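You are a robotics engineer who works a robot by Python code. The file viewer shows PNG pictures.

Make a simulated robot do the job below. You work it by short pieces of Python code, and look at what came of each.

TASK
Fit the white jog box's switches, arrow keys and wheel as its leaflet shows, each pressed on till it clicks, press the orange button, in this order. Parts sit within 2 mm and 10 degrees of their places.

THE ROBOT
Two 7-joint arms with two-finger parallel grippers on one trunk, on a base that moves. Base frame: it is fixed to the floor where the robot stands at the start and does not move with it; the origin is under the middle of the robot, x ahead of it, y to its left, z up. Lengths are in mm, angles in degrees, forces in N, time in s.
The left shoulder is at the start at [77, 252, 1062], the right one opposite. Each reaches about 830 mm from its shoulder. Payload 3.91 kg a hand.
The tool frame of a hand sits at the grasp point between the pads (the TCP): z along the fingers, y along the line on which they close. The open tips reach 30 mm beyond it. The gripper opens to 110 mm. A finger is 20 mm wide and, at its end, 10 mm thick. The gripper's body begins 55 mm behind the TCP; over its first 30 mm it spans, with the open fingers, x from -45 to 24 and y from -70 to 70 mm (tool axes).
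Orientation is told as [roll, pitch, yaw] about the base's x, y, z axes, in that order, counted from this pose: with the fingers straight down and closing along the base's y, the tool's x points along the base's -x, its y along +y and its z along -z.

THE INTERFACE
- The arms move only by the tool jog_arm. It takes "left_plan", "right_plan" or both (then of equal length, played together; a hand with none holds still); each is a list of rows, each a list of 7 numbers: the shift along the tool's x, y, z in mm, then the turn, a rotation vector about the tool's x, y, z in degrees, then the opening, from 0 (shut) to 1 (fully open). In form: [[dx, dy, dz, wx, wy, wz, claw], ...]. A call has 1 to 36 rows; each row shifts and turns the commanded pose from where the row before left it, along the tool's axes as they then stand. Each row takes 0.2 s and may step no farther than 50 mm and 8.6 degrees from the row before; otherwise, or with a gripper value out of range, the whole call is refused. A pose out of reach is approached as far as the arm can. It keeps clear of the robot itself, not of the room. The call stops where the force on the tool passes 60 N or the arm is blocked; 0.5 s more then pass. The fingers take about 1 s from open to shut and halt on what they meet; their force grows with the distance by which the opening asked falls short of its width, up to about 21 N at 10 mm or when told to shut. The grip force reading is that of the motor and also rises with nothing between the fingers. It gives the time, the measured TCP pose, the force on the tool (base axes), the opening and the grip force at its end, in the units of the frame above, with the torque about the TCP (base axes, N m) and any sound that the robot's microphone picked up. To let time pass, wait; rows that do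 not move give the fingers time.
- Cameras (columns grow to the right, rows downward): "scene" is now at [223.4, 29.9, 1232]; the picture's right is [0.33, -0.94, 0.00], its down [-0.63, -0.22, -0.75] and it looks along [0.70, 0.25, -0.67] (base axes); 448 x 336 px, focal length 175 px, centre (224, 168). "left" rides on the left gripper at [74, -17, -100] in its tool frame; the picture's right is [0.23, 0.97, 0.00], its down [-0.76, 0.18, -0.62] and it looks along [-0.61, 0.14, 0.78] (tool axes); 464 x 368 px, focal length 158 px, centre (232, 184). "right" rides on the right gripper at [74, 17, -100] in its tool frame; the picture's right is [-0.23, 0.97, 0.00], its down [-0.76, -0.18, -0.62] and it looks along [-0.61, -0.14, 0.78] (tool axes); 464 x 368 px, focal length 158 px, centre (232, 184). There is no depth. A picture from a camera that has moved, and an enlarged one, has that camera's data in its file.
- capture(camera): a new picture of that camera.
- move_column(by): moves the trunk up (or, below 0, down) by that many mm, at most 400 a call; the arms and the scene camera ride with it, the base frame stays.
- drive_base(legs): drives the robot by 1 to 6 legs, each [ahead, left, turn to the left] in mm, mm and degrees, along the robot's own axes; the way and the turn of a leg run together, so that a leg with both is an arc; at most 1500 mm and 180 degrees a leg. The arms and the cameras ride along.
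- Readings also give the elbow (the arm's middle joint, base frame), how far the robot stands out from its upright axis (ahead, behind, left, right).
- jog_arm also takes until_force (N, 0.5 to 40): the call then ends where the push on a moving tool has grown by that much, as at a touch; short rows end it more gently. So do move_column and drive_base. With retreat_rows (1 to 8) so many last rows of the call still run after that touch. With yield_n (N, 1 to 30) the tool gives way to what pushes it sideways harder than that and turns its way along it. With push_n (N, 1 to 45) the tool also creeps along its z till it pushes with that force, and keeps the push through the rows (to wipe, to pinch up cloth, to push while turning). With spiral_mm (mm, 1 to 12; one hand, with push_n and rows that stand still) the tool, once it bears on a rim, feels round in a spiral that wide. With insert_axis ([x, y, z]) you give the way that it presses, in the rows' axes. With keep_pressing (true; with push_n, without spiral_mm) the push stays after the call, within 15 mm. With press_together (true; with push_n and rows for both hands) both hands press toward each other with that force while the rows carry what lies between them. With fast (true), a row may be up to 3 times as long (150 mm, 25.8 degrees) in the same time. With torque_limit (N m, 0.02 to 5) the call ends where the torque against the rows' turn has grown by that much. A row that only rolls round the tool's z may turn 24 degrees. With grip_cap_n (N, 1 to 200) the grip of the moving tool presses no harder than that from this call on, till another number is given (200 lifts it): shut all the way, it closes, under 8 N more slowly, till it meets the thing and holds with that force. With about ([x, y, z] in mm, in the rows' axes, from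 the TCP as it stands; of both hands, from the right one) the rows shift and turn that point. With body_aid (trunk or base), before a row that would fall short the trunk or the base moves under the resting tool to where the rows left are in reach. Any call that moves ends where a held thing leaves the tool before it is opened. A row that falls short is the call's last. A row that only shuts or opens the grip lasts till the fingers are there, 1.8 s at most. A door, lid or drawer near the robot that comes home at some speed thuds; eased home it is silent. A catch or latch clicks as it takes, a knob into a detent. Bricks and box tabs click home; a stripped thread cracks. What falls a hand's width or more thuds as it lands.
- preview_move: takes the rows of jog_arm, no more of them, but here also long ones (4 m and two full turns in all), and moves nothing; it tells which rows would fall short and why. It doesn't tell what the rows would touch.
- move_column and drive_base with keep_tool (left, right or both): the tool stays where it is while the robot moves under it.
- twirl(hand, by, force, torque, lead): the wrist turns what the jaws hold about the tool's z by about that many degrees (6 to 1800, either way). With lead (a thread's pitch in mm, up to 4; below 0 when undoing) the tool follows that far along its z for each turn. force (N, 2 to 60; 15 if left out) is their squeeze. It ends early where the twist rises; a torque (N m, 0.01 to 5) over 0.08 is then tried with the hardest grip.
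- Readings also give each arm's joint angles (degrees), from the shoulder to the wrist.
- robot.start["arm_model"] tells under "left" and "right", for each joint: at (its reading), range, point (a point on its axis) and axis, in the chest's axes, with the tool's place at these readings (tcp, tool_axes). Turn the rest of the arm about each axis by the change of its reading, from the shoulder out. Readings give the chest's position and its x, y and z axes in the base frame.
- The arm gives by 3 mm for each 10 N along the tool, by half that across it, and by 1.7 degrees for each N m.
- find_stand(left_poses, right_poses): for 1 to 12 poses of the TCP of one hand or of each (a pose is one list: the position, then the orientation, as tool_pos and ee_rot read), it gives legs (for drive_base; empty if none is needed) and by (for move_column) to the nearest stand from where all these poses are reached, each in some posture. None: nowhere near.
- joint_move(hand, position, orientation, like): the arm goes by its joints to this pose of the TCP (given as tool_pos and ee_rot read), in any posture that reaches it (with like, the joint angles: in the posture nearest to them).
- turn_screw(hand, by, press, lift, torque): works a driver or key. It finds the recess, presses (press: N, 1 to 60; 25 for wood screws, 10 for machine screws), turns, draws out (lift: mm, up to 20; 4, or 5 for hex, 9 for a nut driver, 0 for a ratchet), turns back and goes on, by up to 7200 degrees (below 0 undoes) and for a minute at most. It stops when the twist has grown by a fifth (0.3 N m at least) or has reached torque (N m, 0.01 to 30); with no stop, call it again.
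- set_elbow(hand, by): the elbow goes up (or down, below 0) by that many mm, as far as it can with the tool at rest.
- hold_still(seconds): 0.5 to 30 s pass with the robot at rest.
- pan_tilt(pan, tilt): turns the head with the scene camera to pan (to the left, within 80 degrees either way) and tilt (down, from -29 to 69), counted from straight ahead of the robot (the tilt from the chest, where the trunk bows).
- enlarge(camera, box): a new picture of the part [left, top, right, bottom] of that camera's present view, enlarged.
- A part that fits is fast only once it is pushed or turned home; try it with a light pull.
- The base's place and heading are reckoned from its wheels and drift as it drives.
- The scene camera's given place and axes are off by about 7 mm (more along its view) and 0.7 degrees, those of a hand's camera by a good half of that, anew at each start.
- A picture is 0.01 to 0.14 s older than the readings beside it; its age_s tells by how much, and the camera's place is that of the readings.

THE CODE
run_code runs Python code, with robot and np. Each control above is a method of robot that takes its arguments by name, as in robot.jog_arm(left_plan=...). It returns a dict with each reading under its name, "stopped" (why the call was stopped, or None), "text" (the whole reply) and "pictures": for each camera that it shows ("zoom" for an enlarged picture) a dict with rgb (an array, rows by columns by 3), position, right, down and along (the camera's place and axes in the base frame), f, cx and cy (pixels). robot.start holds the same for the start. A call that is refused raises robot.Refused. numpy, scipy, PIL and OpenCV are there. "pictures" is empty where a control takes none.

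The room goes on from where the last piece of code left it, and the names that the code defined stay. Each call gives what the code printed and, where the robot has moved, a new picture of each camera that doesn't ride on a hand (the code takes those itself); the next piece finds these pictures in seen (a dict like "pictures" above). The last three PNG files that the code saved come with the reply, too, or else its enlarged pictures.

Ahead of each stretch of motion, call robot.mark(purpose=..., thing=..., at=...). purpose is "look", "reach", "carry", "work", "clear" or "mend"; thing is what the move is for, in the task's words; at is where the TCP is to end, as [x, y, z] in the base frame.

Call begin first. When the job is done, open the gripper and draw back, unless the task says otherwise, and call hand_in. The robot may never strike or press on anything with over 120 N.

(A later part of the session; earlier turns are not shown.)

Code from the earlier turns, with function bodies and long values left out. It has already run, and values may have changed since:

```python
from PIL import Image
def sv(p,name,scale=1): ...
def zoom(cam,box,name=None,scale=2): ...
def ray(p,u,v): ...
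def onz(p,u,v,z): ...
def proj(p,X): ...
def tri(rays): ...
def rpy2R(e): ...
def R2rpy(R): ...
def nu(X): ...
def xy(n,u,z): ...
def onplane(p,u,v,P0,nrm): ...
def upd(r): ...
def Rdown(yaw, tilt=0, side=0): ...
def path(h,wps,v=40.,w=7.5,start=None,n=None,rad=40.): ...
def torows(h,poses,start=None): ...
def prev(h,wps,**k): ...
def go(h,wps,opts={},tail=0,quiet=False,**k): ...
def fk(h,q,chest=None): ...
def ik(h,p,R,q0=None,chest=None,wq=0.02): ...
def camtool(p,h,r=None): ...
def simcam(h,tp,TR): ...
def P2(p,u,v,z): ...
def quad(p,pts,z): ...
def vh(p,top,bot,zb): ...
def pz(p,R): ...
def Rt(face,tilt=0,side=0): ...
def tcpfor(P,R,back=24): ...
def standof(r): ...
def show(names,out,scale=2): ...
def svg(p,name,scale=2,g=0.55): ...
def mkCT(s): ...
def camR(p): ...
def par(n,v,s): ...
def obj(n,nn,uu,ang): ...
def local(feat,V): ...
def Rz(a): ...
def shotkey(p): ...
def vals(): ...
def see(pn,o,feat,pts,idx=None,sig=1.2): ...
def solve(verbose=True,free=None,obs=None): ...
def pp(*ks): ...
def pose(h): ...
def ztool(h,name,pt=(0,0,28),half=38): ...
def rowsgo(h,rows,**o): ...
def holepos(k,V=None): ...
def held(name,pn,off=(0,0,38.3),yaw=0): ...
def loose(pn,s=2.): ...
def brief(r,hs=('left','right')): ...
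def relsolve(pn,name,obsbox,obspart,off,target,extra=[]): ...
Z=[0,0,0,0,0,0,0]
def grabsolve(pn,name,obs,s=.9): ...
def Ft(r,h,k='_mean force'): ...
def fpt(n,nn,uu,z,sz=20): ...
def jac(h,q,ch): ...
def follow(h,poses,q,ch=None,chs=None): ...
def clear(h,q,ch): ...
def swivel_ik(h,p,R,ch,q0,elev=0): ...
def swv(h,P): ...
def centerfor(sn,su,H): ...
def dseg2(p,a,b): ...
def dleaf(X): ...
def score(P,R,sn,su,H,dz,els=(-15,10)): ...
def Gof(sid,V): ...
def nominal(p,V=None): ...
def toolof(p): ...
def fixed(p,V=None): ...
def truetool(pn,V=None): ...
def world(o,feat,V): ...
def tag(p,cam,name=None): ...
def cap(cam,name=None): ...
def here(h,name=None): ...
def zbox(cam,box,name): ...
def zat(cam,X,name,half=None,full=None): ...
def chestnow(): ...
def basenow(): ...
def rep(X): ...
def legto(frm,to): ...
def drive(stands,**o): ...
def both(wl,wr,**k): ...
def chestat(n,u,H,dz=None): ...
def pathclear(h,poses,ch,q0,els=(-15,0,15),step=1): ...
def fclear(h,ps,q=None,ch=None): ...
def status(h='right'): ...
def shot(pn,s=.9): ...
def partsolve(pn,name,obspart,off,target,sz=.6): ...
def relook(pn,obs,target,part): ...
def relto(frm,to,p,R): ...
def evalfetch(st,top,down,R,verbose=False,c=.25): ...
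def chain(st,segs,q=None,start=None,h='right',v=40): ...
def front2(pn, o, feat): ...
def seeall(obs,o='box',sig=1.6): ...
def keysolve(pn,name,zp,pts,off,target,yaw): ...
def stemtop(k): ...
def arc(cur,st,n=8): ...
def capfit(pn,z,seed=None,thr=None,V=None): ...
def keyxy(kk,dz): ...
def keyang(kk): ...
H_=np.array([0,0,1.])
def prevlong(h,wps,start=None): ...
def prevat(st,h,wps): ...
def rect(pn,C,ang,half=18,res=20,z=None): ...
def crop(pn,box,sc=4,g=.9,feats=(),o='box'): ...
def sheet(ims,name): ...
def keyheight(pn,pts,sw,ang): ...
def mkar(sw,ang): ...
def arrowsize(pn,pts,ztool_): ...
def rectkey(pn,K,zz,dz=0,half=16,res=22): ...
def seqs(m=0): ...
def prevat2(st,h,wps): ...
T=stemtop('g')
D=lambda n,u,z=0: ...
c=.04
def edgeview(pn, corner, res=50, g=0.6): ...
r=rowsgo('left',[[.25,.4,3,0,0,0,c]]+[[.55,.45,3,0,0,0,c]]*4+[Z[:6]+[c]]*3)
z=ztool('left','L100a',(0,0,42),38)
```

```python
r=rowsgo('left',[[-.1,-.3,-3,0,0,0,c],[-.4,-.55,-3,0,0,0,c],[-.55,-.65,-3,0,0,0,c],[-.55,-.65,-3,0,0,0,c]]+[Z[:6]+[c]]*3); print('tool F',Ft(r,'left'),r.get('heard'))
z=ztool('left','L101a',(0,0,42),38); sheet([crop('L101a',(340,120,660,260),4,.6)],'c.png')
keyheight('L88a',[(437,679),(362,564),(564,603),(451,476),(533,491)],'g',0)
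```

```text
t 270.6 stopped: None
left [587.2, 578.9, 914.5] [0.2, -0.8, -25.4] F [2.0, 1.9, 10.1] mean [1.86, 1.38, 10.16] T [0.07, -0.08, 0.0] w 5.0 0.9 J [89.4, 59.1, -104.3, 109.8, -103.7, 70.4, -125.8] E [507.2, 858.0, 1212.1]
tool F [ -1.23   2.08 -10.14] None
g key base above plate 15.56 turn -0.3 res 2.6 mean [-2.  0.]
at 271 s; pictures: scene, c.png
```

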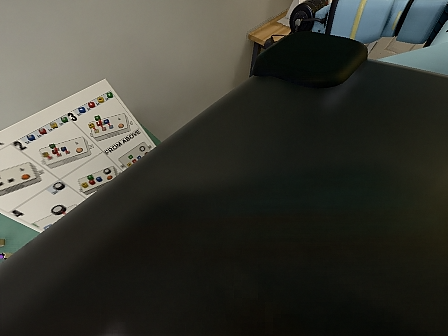

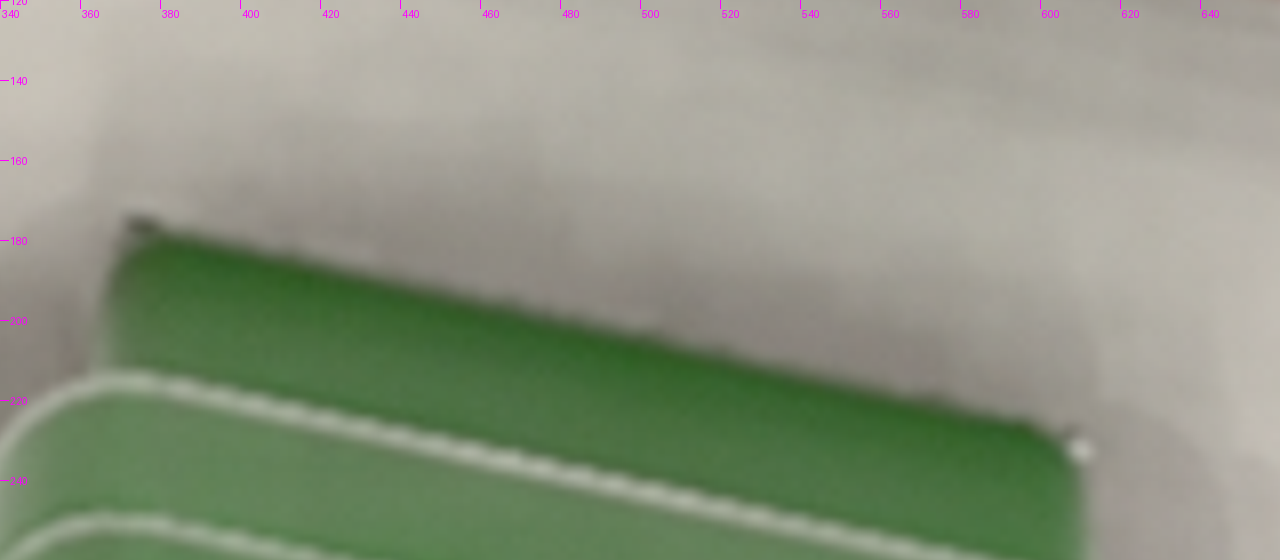

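```python
r=rowsgo('left',[[-1.0,.6,-1.5,0,0,0,c],[-.35,-.3,-1.5,0,0,0,c],[-.3,-.3,-1.5,0,0,0,c],[0,0,-3,0,0,0,c],[0,0,-4,0,0,0,c]]+[Z[:6]+[c]]*3); print('tool F',Ft(r,'left'),r.get('heard'))
z=ztool('left','L102a',(0,0,42),38); svg(z,'a.png',2,.8); sheet([crop('L102a',(340,90,660,230),4,.6)],'c.png')
```

```text
t 272.4 stopped: None
left [588.8, 579.6, 921.5] [0.1, -0.4, -25.6] F [-0.1, -0.6, 0.0] mean [-0.06, 0.37, -0.07] T [0.03, 0.01, -0.02] w 4.9 0.1 J [90.0, 59.4, -103.7, 110.1, -102.6, 71.3, -126.4] E [503.2, 857.9, 1215.2]
tool F [0.21 0.31 0.07] None
at 272 s; pictures: scene, a.png, c.png
```

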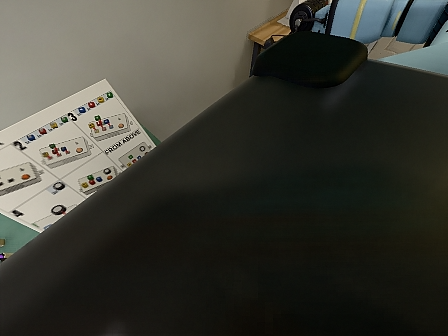

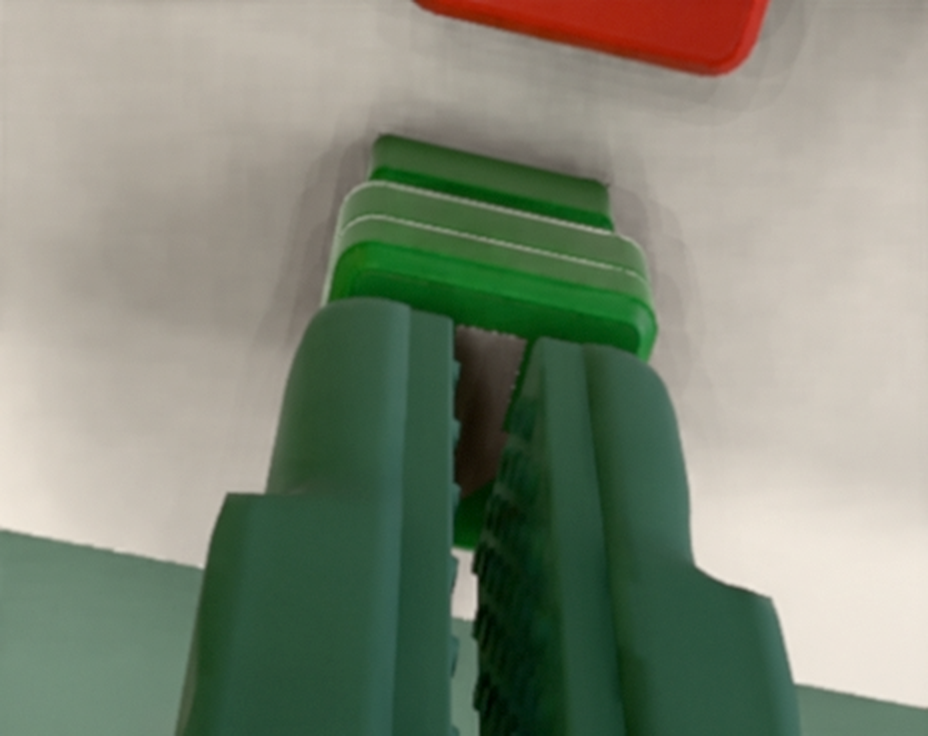

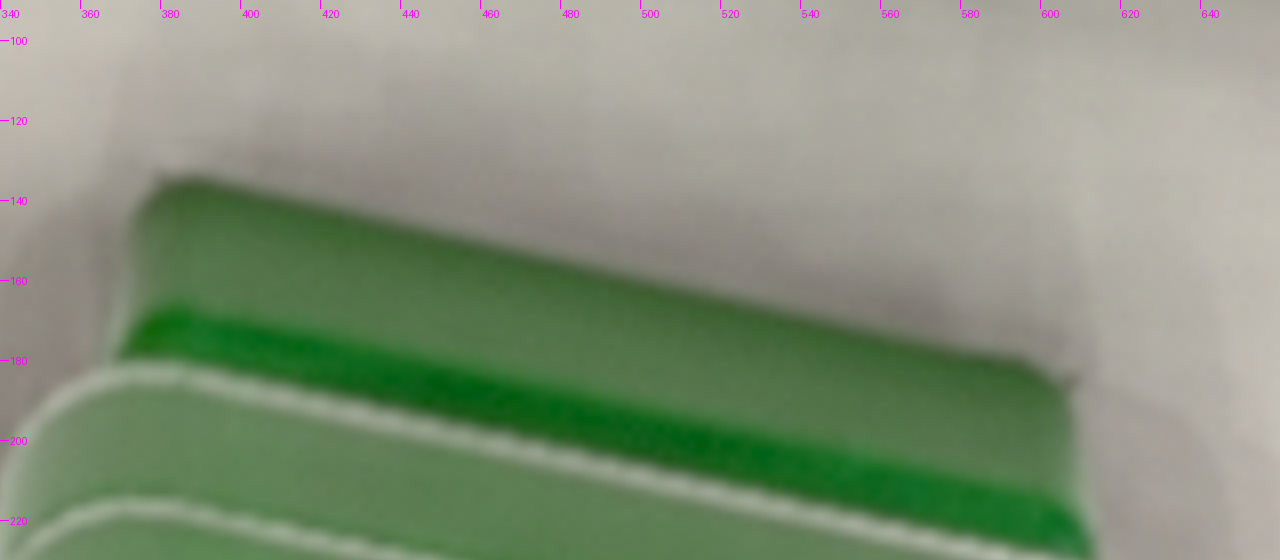

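```python
Image.fromarray(np.concatenate([edgeview(*a) for a in [('L69a',(371,120)),('L102a',(378,133)),('L101a',(371,174)),('L99a',(369,174))]],0)).save('c.png')
robot.mark(purpose='work',thing='green arrow key',at=rep(T+H_*27))
r=rowsgo('left',[[0,0,0,0,0,0,.29],[-.8,.3,6.5,0,0,0,.29],[-.4,.2,5,0,0,0,.29],[0,0,2,0,0,0,.29],Z[:6]+[.29]]); print('tool F',Ft(r,'left','_contact_force'),r.get('heard'))
p=cap('left','L103')
z=ztool('left','L103a',(0,0,38),38); svg(z,'a.png',2,.8)
z=zat('left',stemtop('r')+H_*5,'L103b',half=85,full=p); svg(z,'b.png',2,1.1)
```

```text
t 273.9 stopped: None
left [589.7, 581.3, 907.6] [0.1, -0.4, -25.6] F [0.9, 0.3, -0.8] mean None T [0.01, -0.01, 0.0] w 31.6 0.1 J [89.3, 58.2, -105.8, 108.4, -103.3, 68.9, -126.4] E [506.4, 852.5, 1214.0]
tool F [-0.68  0.66  0.81] None
at 274 s; pictures: scene, c.png, a.png, b.png
```

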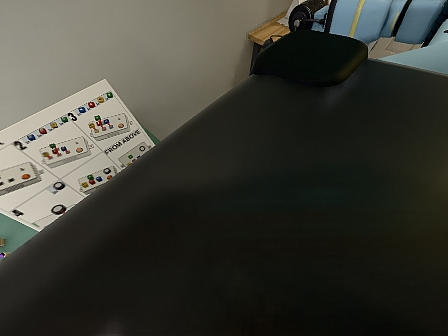

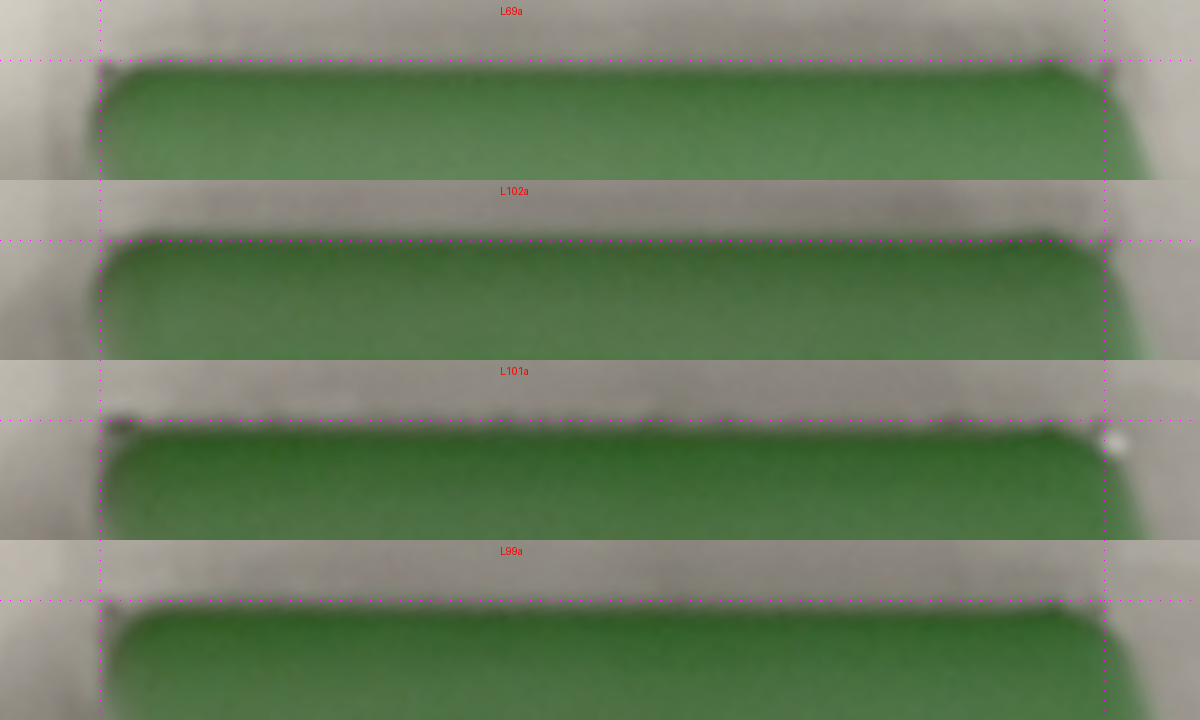

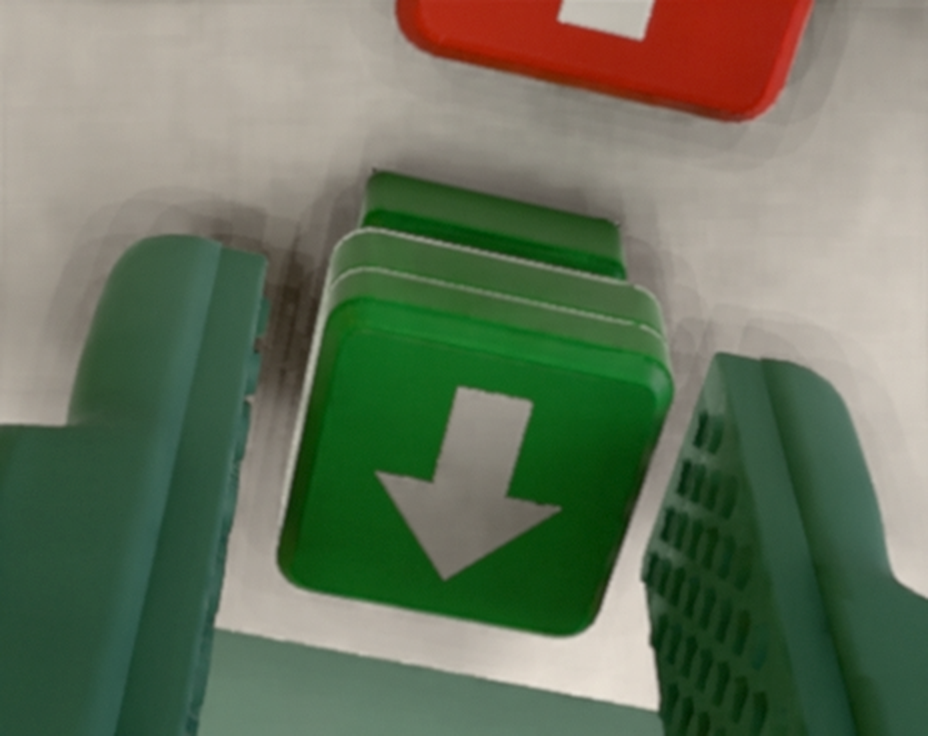

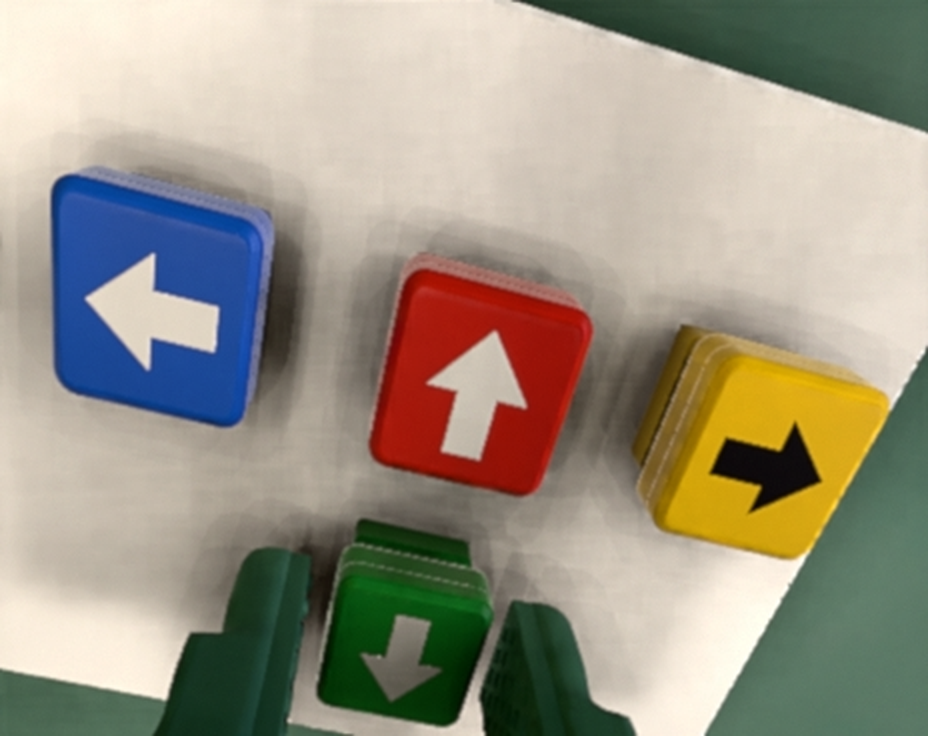

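```python
r=rowsgo('left',[[0,.3,0,0,0,0,.29],Z,Z,Z],grip_cap_n=2); print('tool F',Ft(r,'left'),r.get('heard'))
z=ztool('left','L104a',(0,0,38),38); svg(z,'a.png',2,.8)
```

```text
t 275.7 stopped: None
left [589.6, 581.3, 907.3] [-0.2, -0.2, -25.5] F [-0.3, 0.2, 0.4] mean [0.34, 0.27, -0.06] T [-0.02, 0.04, 0.01] w 25.1 1.7 J [89.2, 58.2, -105.8, 108.3, -103.0, 68.9, -126.6] E [500.4, 855.5, 1212.5]
tool F [-0.19  0.39  0.06] None
at 276 s; pictures: scene, a.png
```

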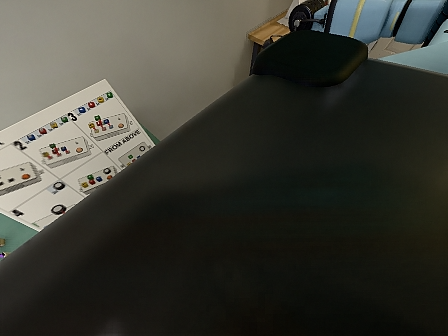

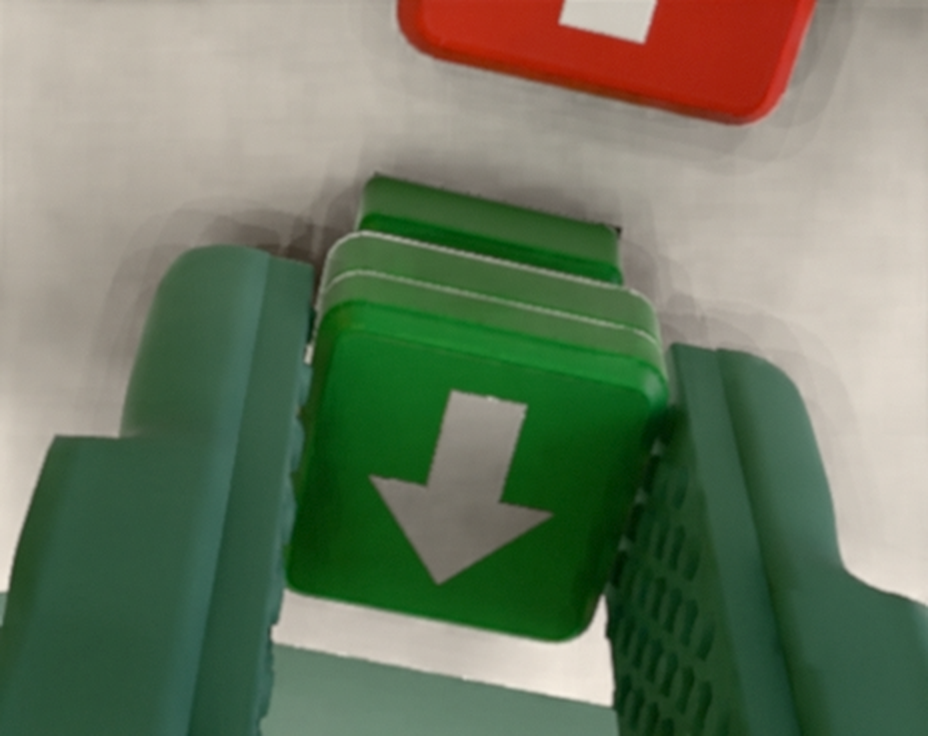

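```python
r=rowsgo('left',[[0,.2,-1.5,0,0,0,0],[0,.1,-1.5,0,0,0,0],[0,0,-1.5,0,0,0,0],Z,Z,Z]); print('tool F',Ft(r,'left'),r.get('heard'))
z=ztool('left','L105a',(0,0,38),38); svg(z,'a.png',2,.8)
```

```text
t 277.0 stopped: None
left [588.8, 579.8, 911.6] [-0.2, -0.2, -25.5] F [0.4, 0.6, -1.1] mean [-0.11, -0.1, 0.15] T [-0.04, 0.02, 0.0] w 25.1 2.2 J [89.6, 58.5, -105.5, 108.7, -102.6, 69.4, -126.7] E [505.6, 857.1, 1215.6]
tool F [ 0.06 -0.14 -0.15] None
at 277 s; pictures: scene, a.png
```

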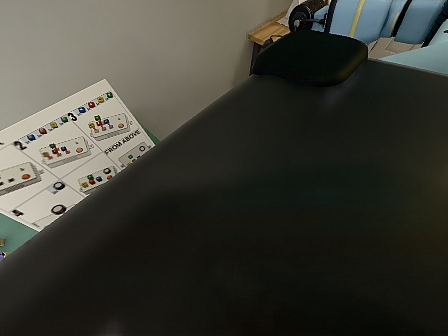

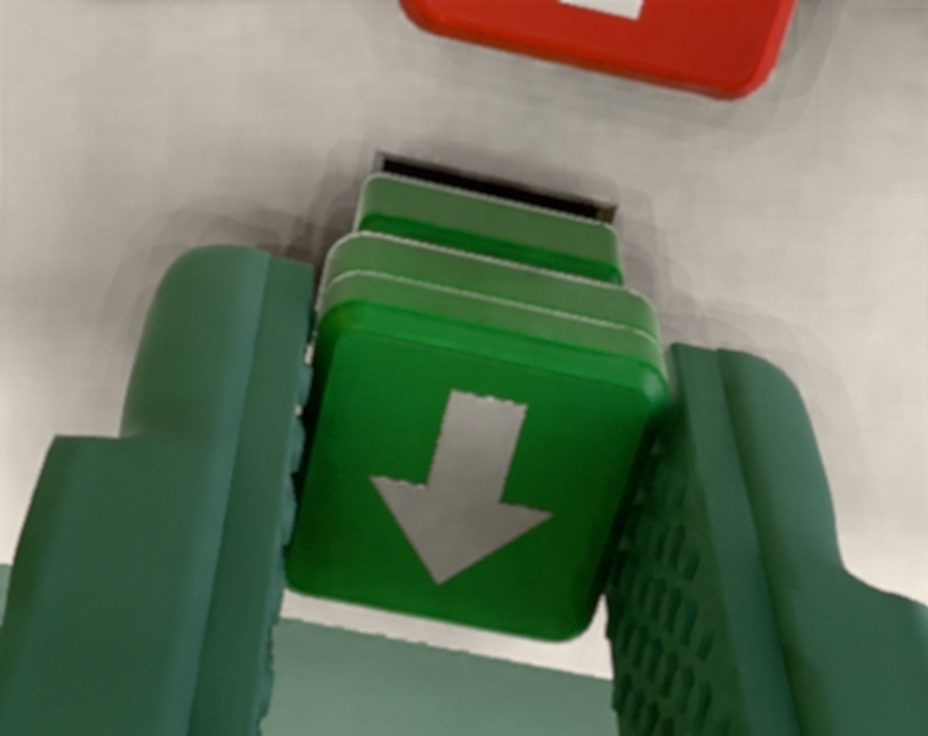

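```python
p=cap('left','L105'); z=zat('left',stemtop('r')+H_*5,'L105b',half=85,full=p); svg(z,'b.png',2,1.1); sheet([crop('L105a',(340,130,660,270),4,.6)],'c.png')
```

```text
at 277 s; pictures: b.png, c.png
```

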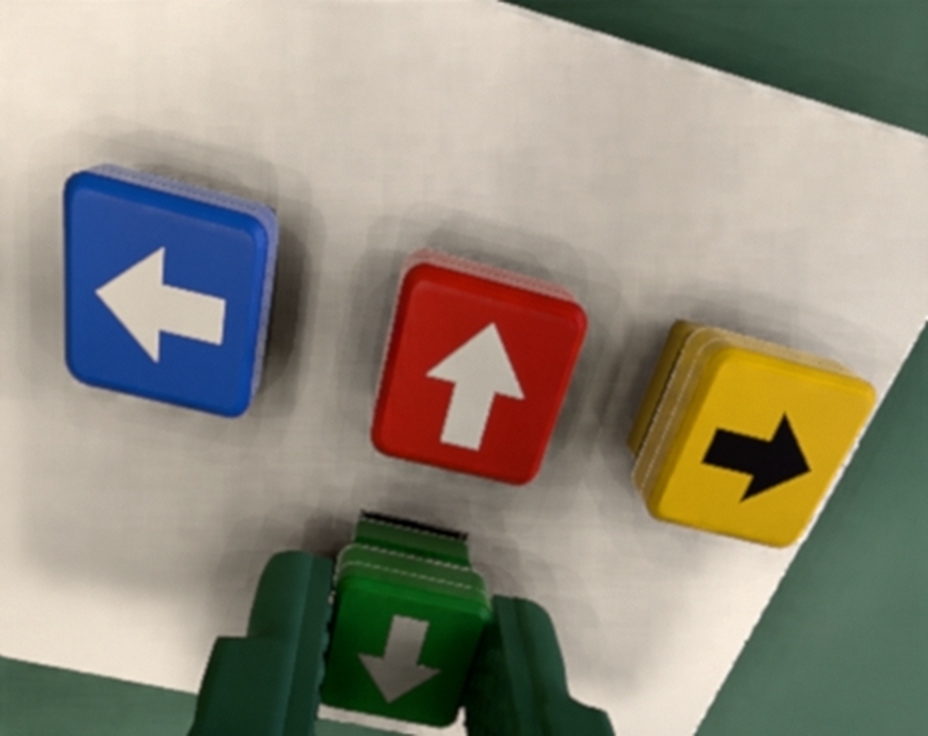

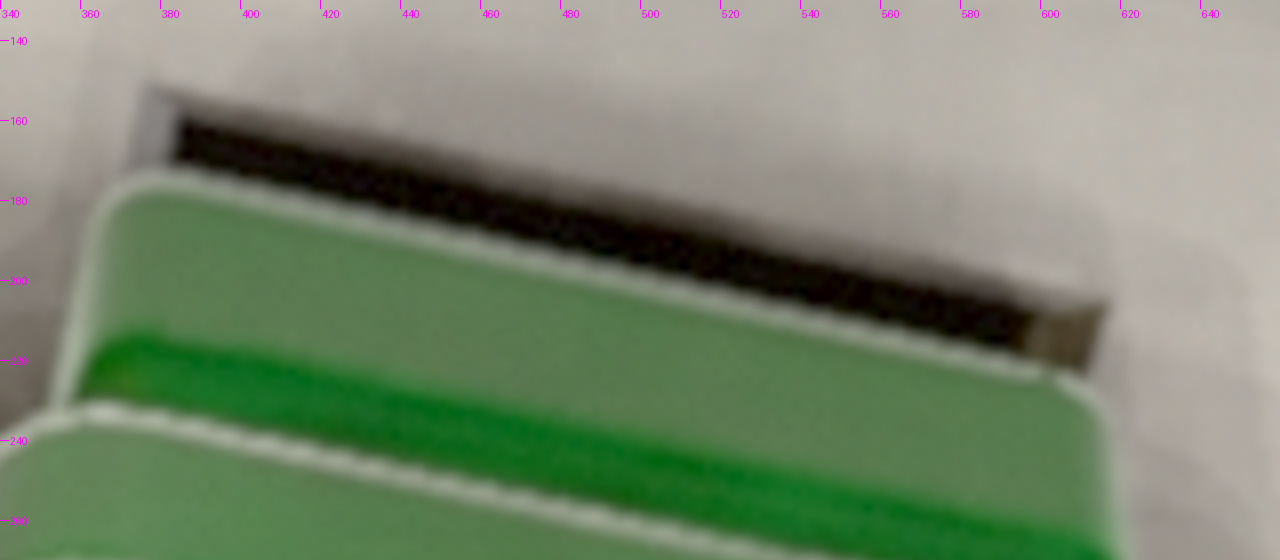

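```python
robot.mark(purpose='mend',thing='green switch',at=rep(T+H_*30))
r=rowsgo('left',[[-.1,.4,.7,0,0,0,0],[-.1,.15,.8,0,0,0,0],Z,[0,0,0,0,0,0,.29],Z[:6]+[.29]]); print('tool F',Ft(r,'left','_contact_force'),r.get('heard'))
p=cap('left','L106')
z=ztool('left','L106a',(0,0,38),38); svg(z,'a.png',2,.8); sheet([crop('L106a',(340,130,660,270),4,.6)],'c.png')
z=zat('left',stemtop('r')+H_*5,'L106b',half=85,full=p); svg(z,'b.png',2,1.1)
```

```text
t 278.6 stopped: None
left [590.1, 580.8, 911.5] [-0.2, -0.1, -25.5] F [0.5, -1.0, -0.8] mean [-0.06, -0.04, 0.03] T [-0.02, 0.01, -0.02] w 31.1 0.0 J [89.5, 58.4, -105.5, 108.4, -102.6, 69.4, -126.9] E [505.6, 857.1, 1215.6]
tool F [-0.88 -0.68  0.8 ] None
at 279 s; pictures: scene, a.png, c.png, b.png
```

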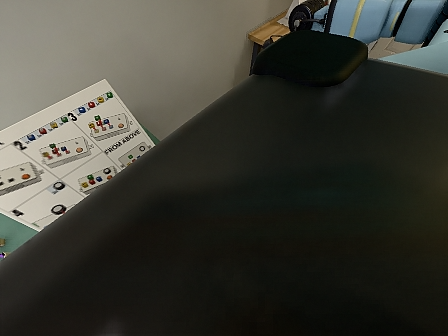

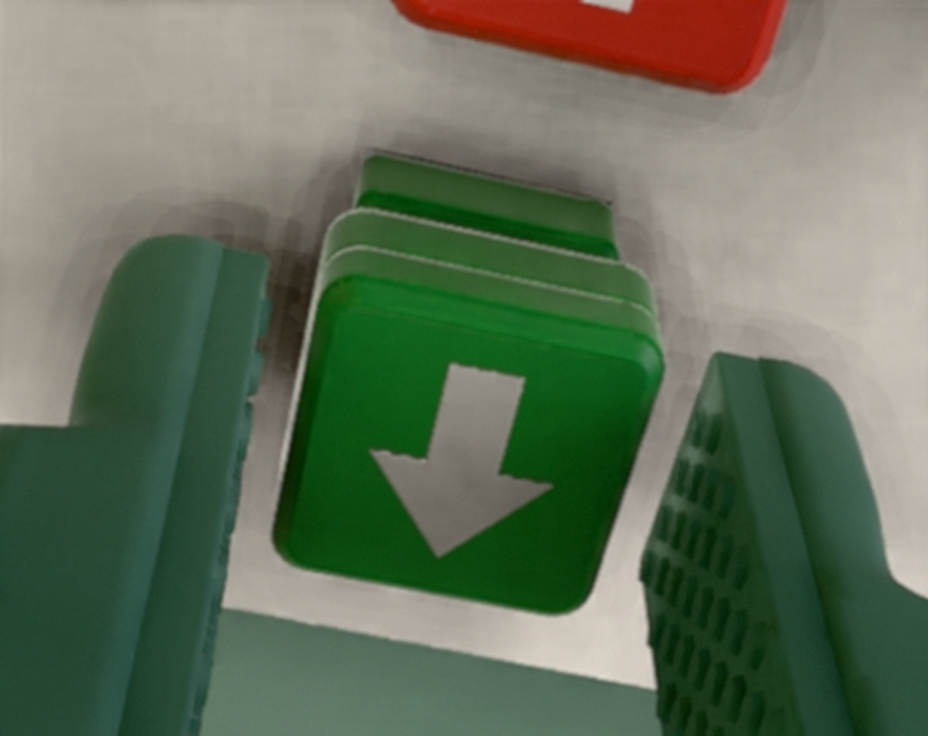

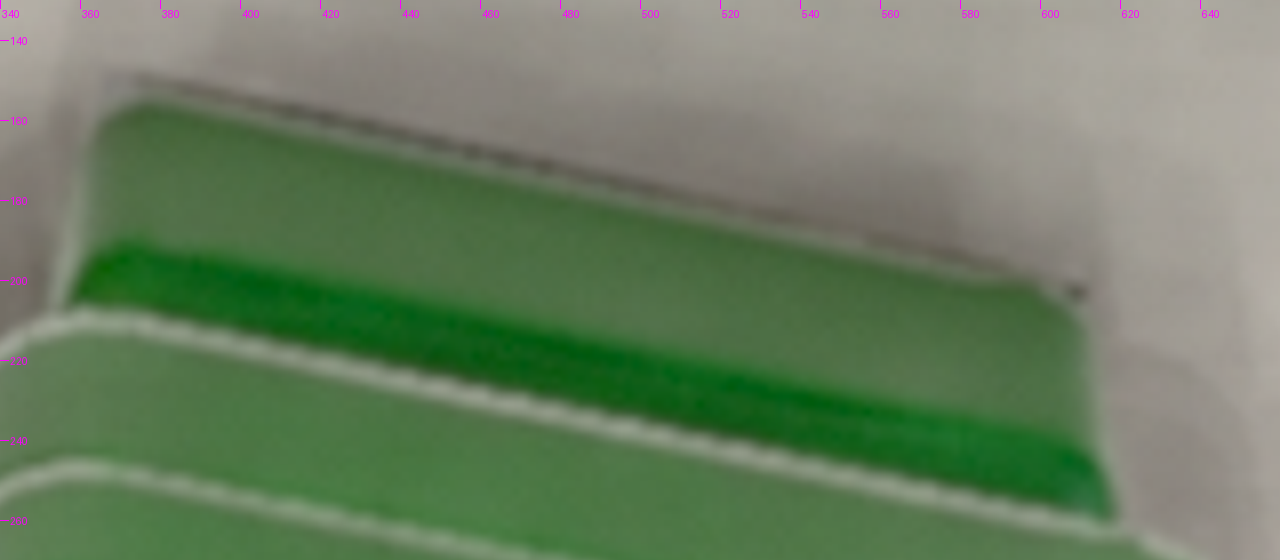

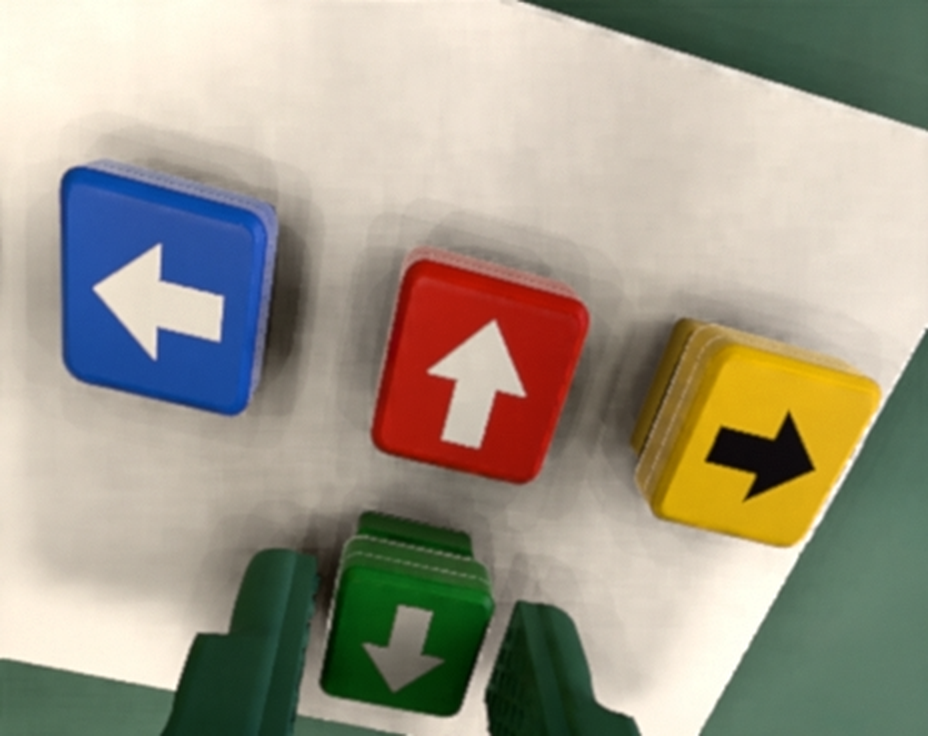

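```python
obs=[('L106b','arb',[(91,289),(162,241),(156,361),(224,296),(220,342)]),('L106b','arr',[(496,318),(427,372),(527,398),(441,440),(480,449)]),('L106b','ary',[(816,469),(790,410),(743,502),(720,426),(705,461)])]
d=relook('L106a',obs,T,np.zeros(3))
keyheight('L106a',[(439,559),(368,449),(555,487),(450,363),(525,378)],'g',0)
up=(T[2]+7.6+30.5+2.5)-truetool('L106a')[0][2]; print(up)
r=rowsgo('left',[[0,0,-up*.5,0,0,0,.29],[d[0]*.5,d[1]*.5,-up*.5-2,0,0,0,.29],[0,0,0,0,0,0,c],[d[0]*.5,d[1]*.5,2.5,0,0,0,c],Z[:6]+[c]],grip_cap_n=200); print('tool F',Ft(r,'left','_contact_force'),r.get('heard'))
p=cap('left','L107')
z=ztool('left','L107a',(0,0,42),38); svg(z,'a.png',2,.8)
z=zat('left',stemtop('r')+H_*5,'L107b',half=80,full=p); svg(z,'b.png',2,1.1)
```

```text
res px: [('L106b', 'arb', 1.4), ('L106b', 'arr', 1.0), ('L106b', 'ary', 1.5)]
target-part (tool) [ 0.09 -0.09 30.18] yaw vs box -0.05247377988003166
g key base above plate 16.71 turn 0.6 res 0.6 mean [ 0.3 -0. ]
10.418624191009826
t 280.4 stopped: None
left [589.9, 580.0, 921.2] [-0.2, -0.2, -25.5] F [-0.5, 0.8, 1.3] mean None T [0.0, 0.01, 0.0] w 5.1 0.1 J [90.4, 59.1, -104.9, 109.4, -101.9, 70.5, -126.8] E [503.3, 855.6, 1217.2]
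tool F [ 0.79  0.5  -1.3 ] None
at 280 s; pictures: scene, a.png, b.png
```

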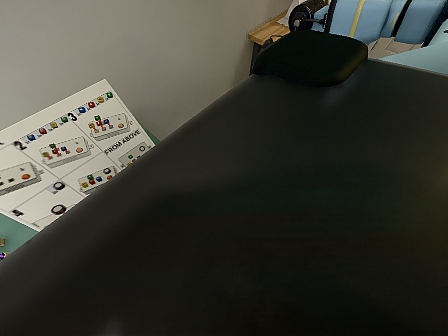

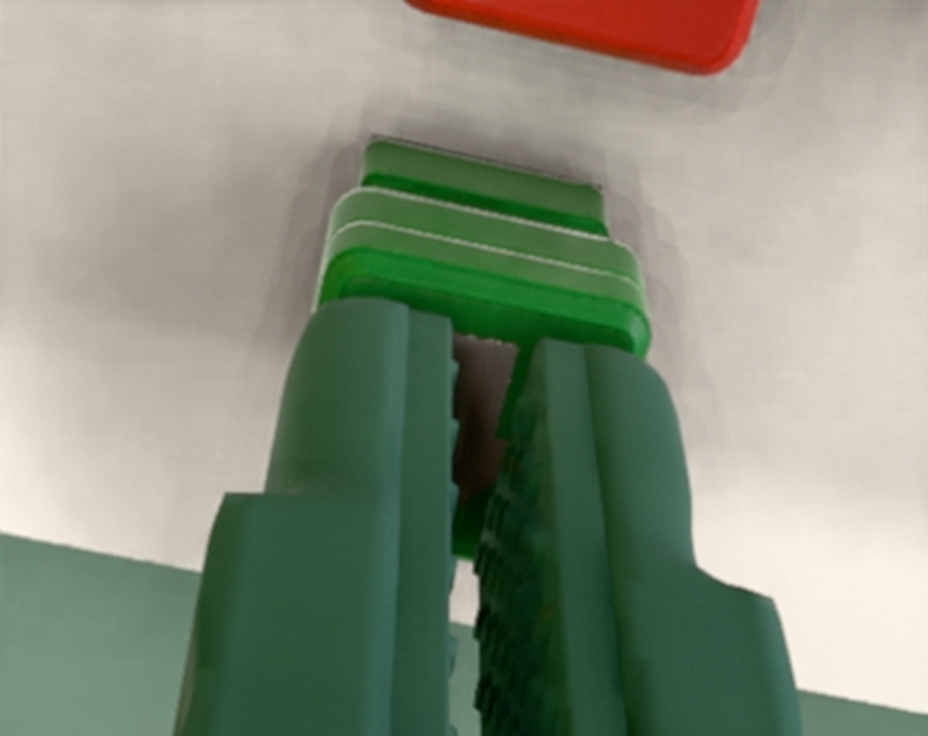

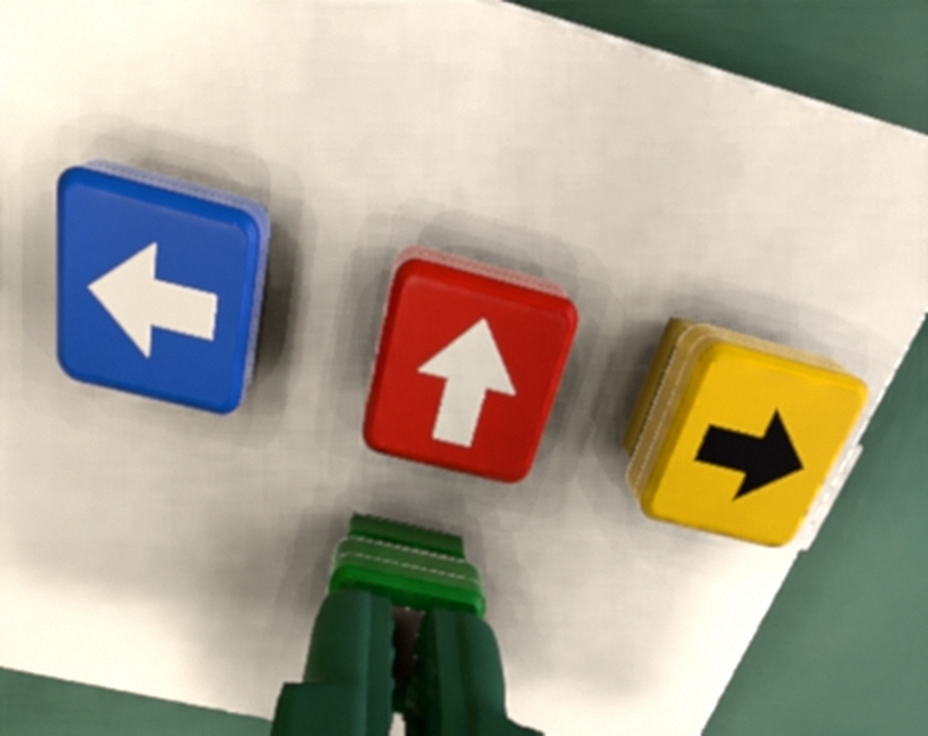

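```python
r=rowsgo('left',[[0,0,2.2,0,0,0,c],[0,0,2.0,0,0,0,c],[0,0,1.6,0,0,0,c]]+[Z[:6]+[c]]*3); print('tool F',Ft(r,'left'),r.get('heard'))
z=ztool('left','L108a',(0,0,42),38); svg(z,'a.png',2,.8); sheet([crop('L108a',(340,120,660,260),4,.6)],'c.png')
```

```text
t 281.7 stopped: None
left [589.9, 578.9, 916.2] [-0.2, -0.1, -25.5] F [-1.3, -0.5, 1.1] mean [-0.08, 0.11, 1.01] T [0.04, 0.0, -0.01] w 5.2 0.0 J [89.8, 58.7, -105.0, 108.7, -102.3, 70.0, -126.9] E [505.1, 854.1, 1214.5]
tool F [ 0.12  0.06 -1.01] None
at 282 s; pictures: scene, a.png, c.png
```

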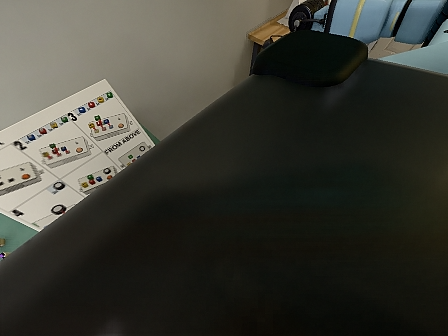

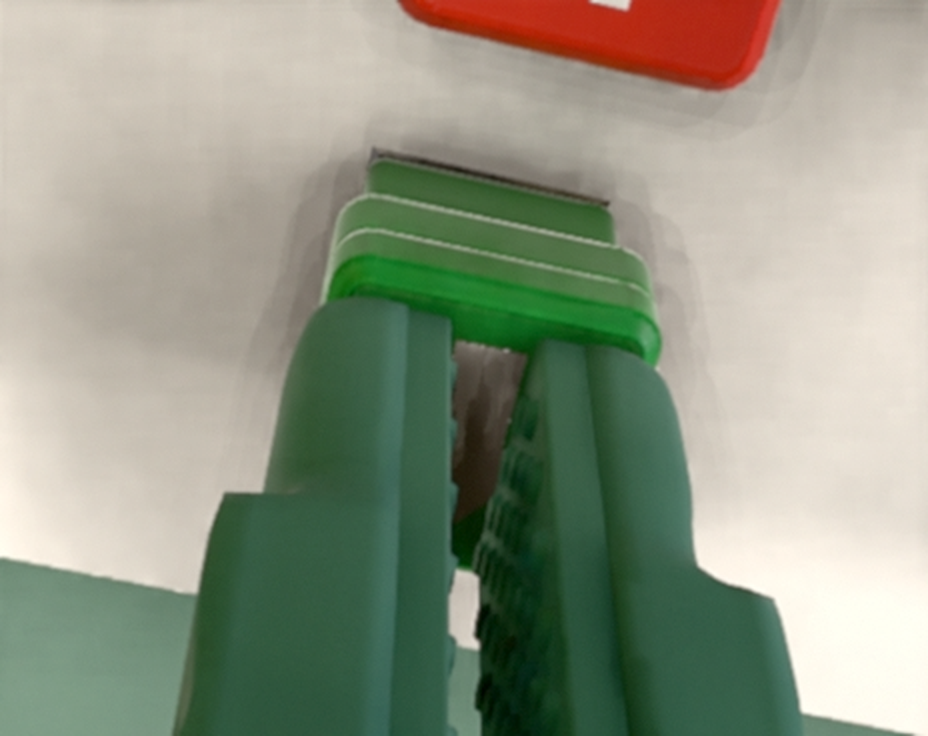

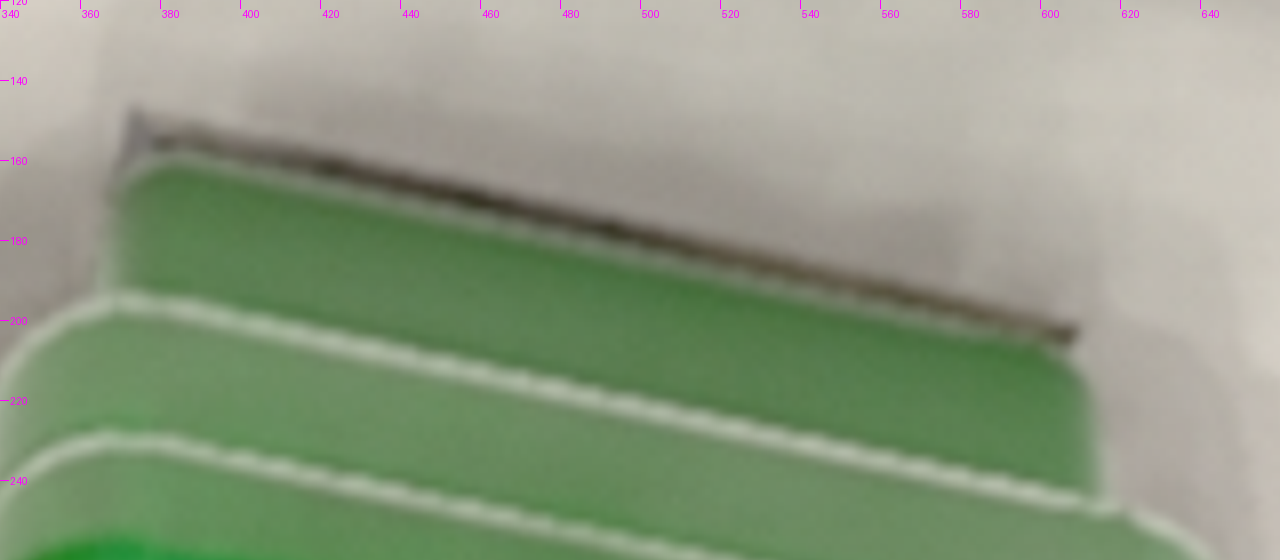

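```python
r=rowsgo('left',[[.35,0,.5,0,0,0,c],[.3,.25,2,0,0,0,c],[.4,.35,2.2,0,0,0,c],[.4,.35,2.2,0,0,0,c]]+[Z[:6]+[c]]*3); print('tool F',Ft(r,'left'),r.get('heard'))
z=ztool('left','L109a',(0,0,42),38); svg(z,'a.png',2,.8); sheet([crop('L109a',(340,120,660,260),4,.6)],'c.png')
```

```text
t 283.2 stopped: None
left [590.5, 579.2, 915.0] [-0.2, -0.3, -25.5] F [-0.6, 0.8, 15.0] mean [-0.64, 0.05, 13.32] T [0.07, 0.0, 0.0] w 5.2 0.0 J [89.5, 58.7, -104.9, 108.6, -102.6, 69.7, -126.9] E [502.1, 853.2, 1217.4]
tool F [  0.53  -0.28 -13.32] None
at 283 s; pictures: scene, a.png, c.png
```

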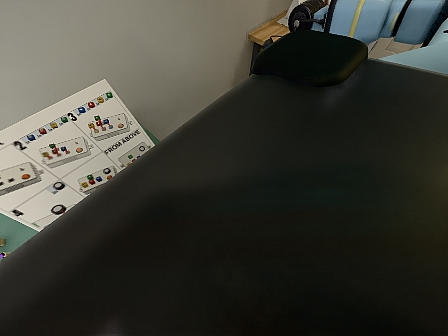

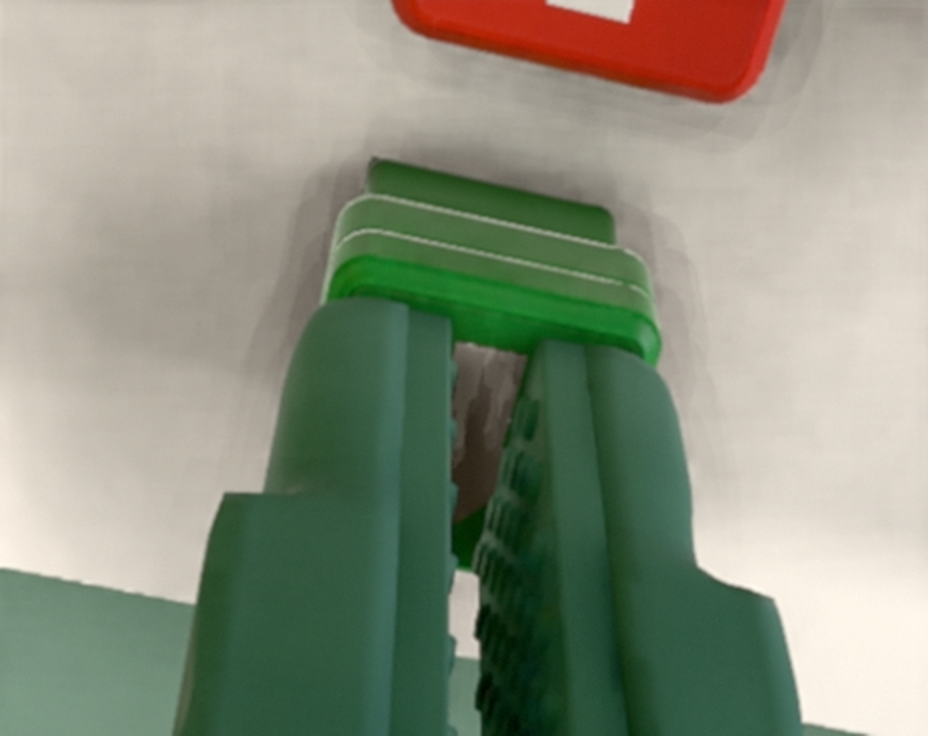

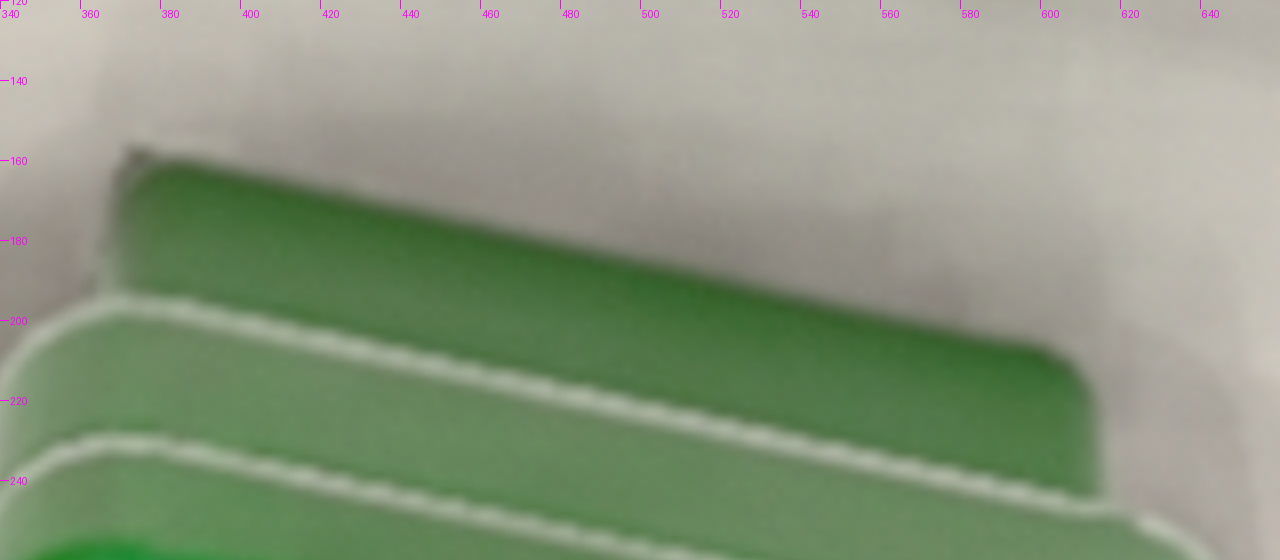

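```python
r=rowsgo('left',[[-.35,-.5,-2.2,0,0,0,c],[-.55,-.4,-2.2,0,0,0,c],[-.4,-.25,-1.8,0,0,0,c],[0,0,-1.2,0,0,0,c]]+[Z[:6]+[c]]*3); print('tool F',Ft(r,'left'),r.get('heard'))
z=ztool('left','L110a',(0,0,42),38); svg(z,'a.png',2,.8); sheet([crop('L110a',(340,120,660,260),4,.6)],'c.png')
```

```text
t 284.7 stopped: None
left [590.4, 580.0, 916.6] [-0.2, -0.2, -25.5] F [1.3, 0.9, 1.8] mean [0.09, 0.13, 0.75] T [-0.01, 0.04, 0.02] w 5.1 0.2 J [89.7, 58.8, -104.8, 108.9, -102.4, 70.1, -126.9] E [503.2, 856.6, 1217.0]
tool F [-0.03  0.15 -0.75] None
at 285 s; pictures: scene, a.png, c.png
```

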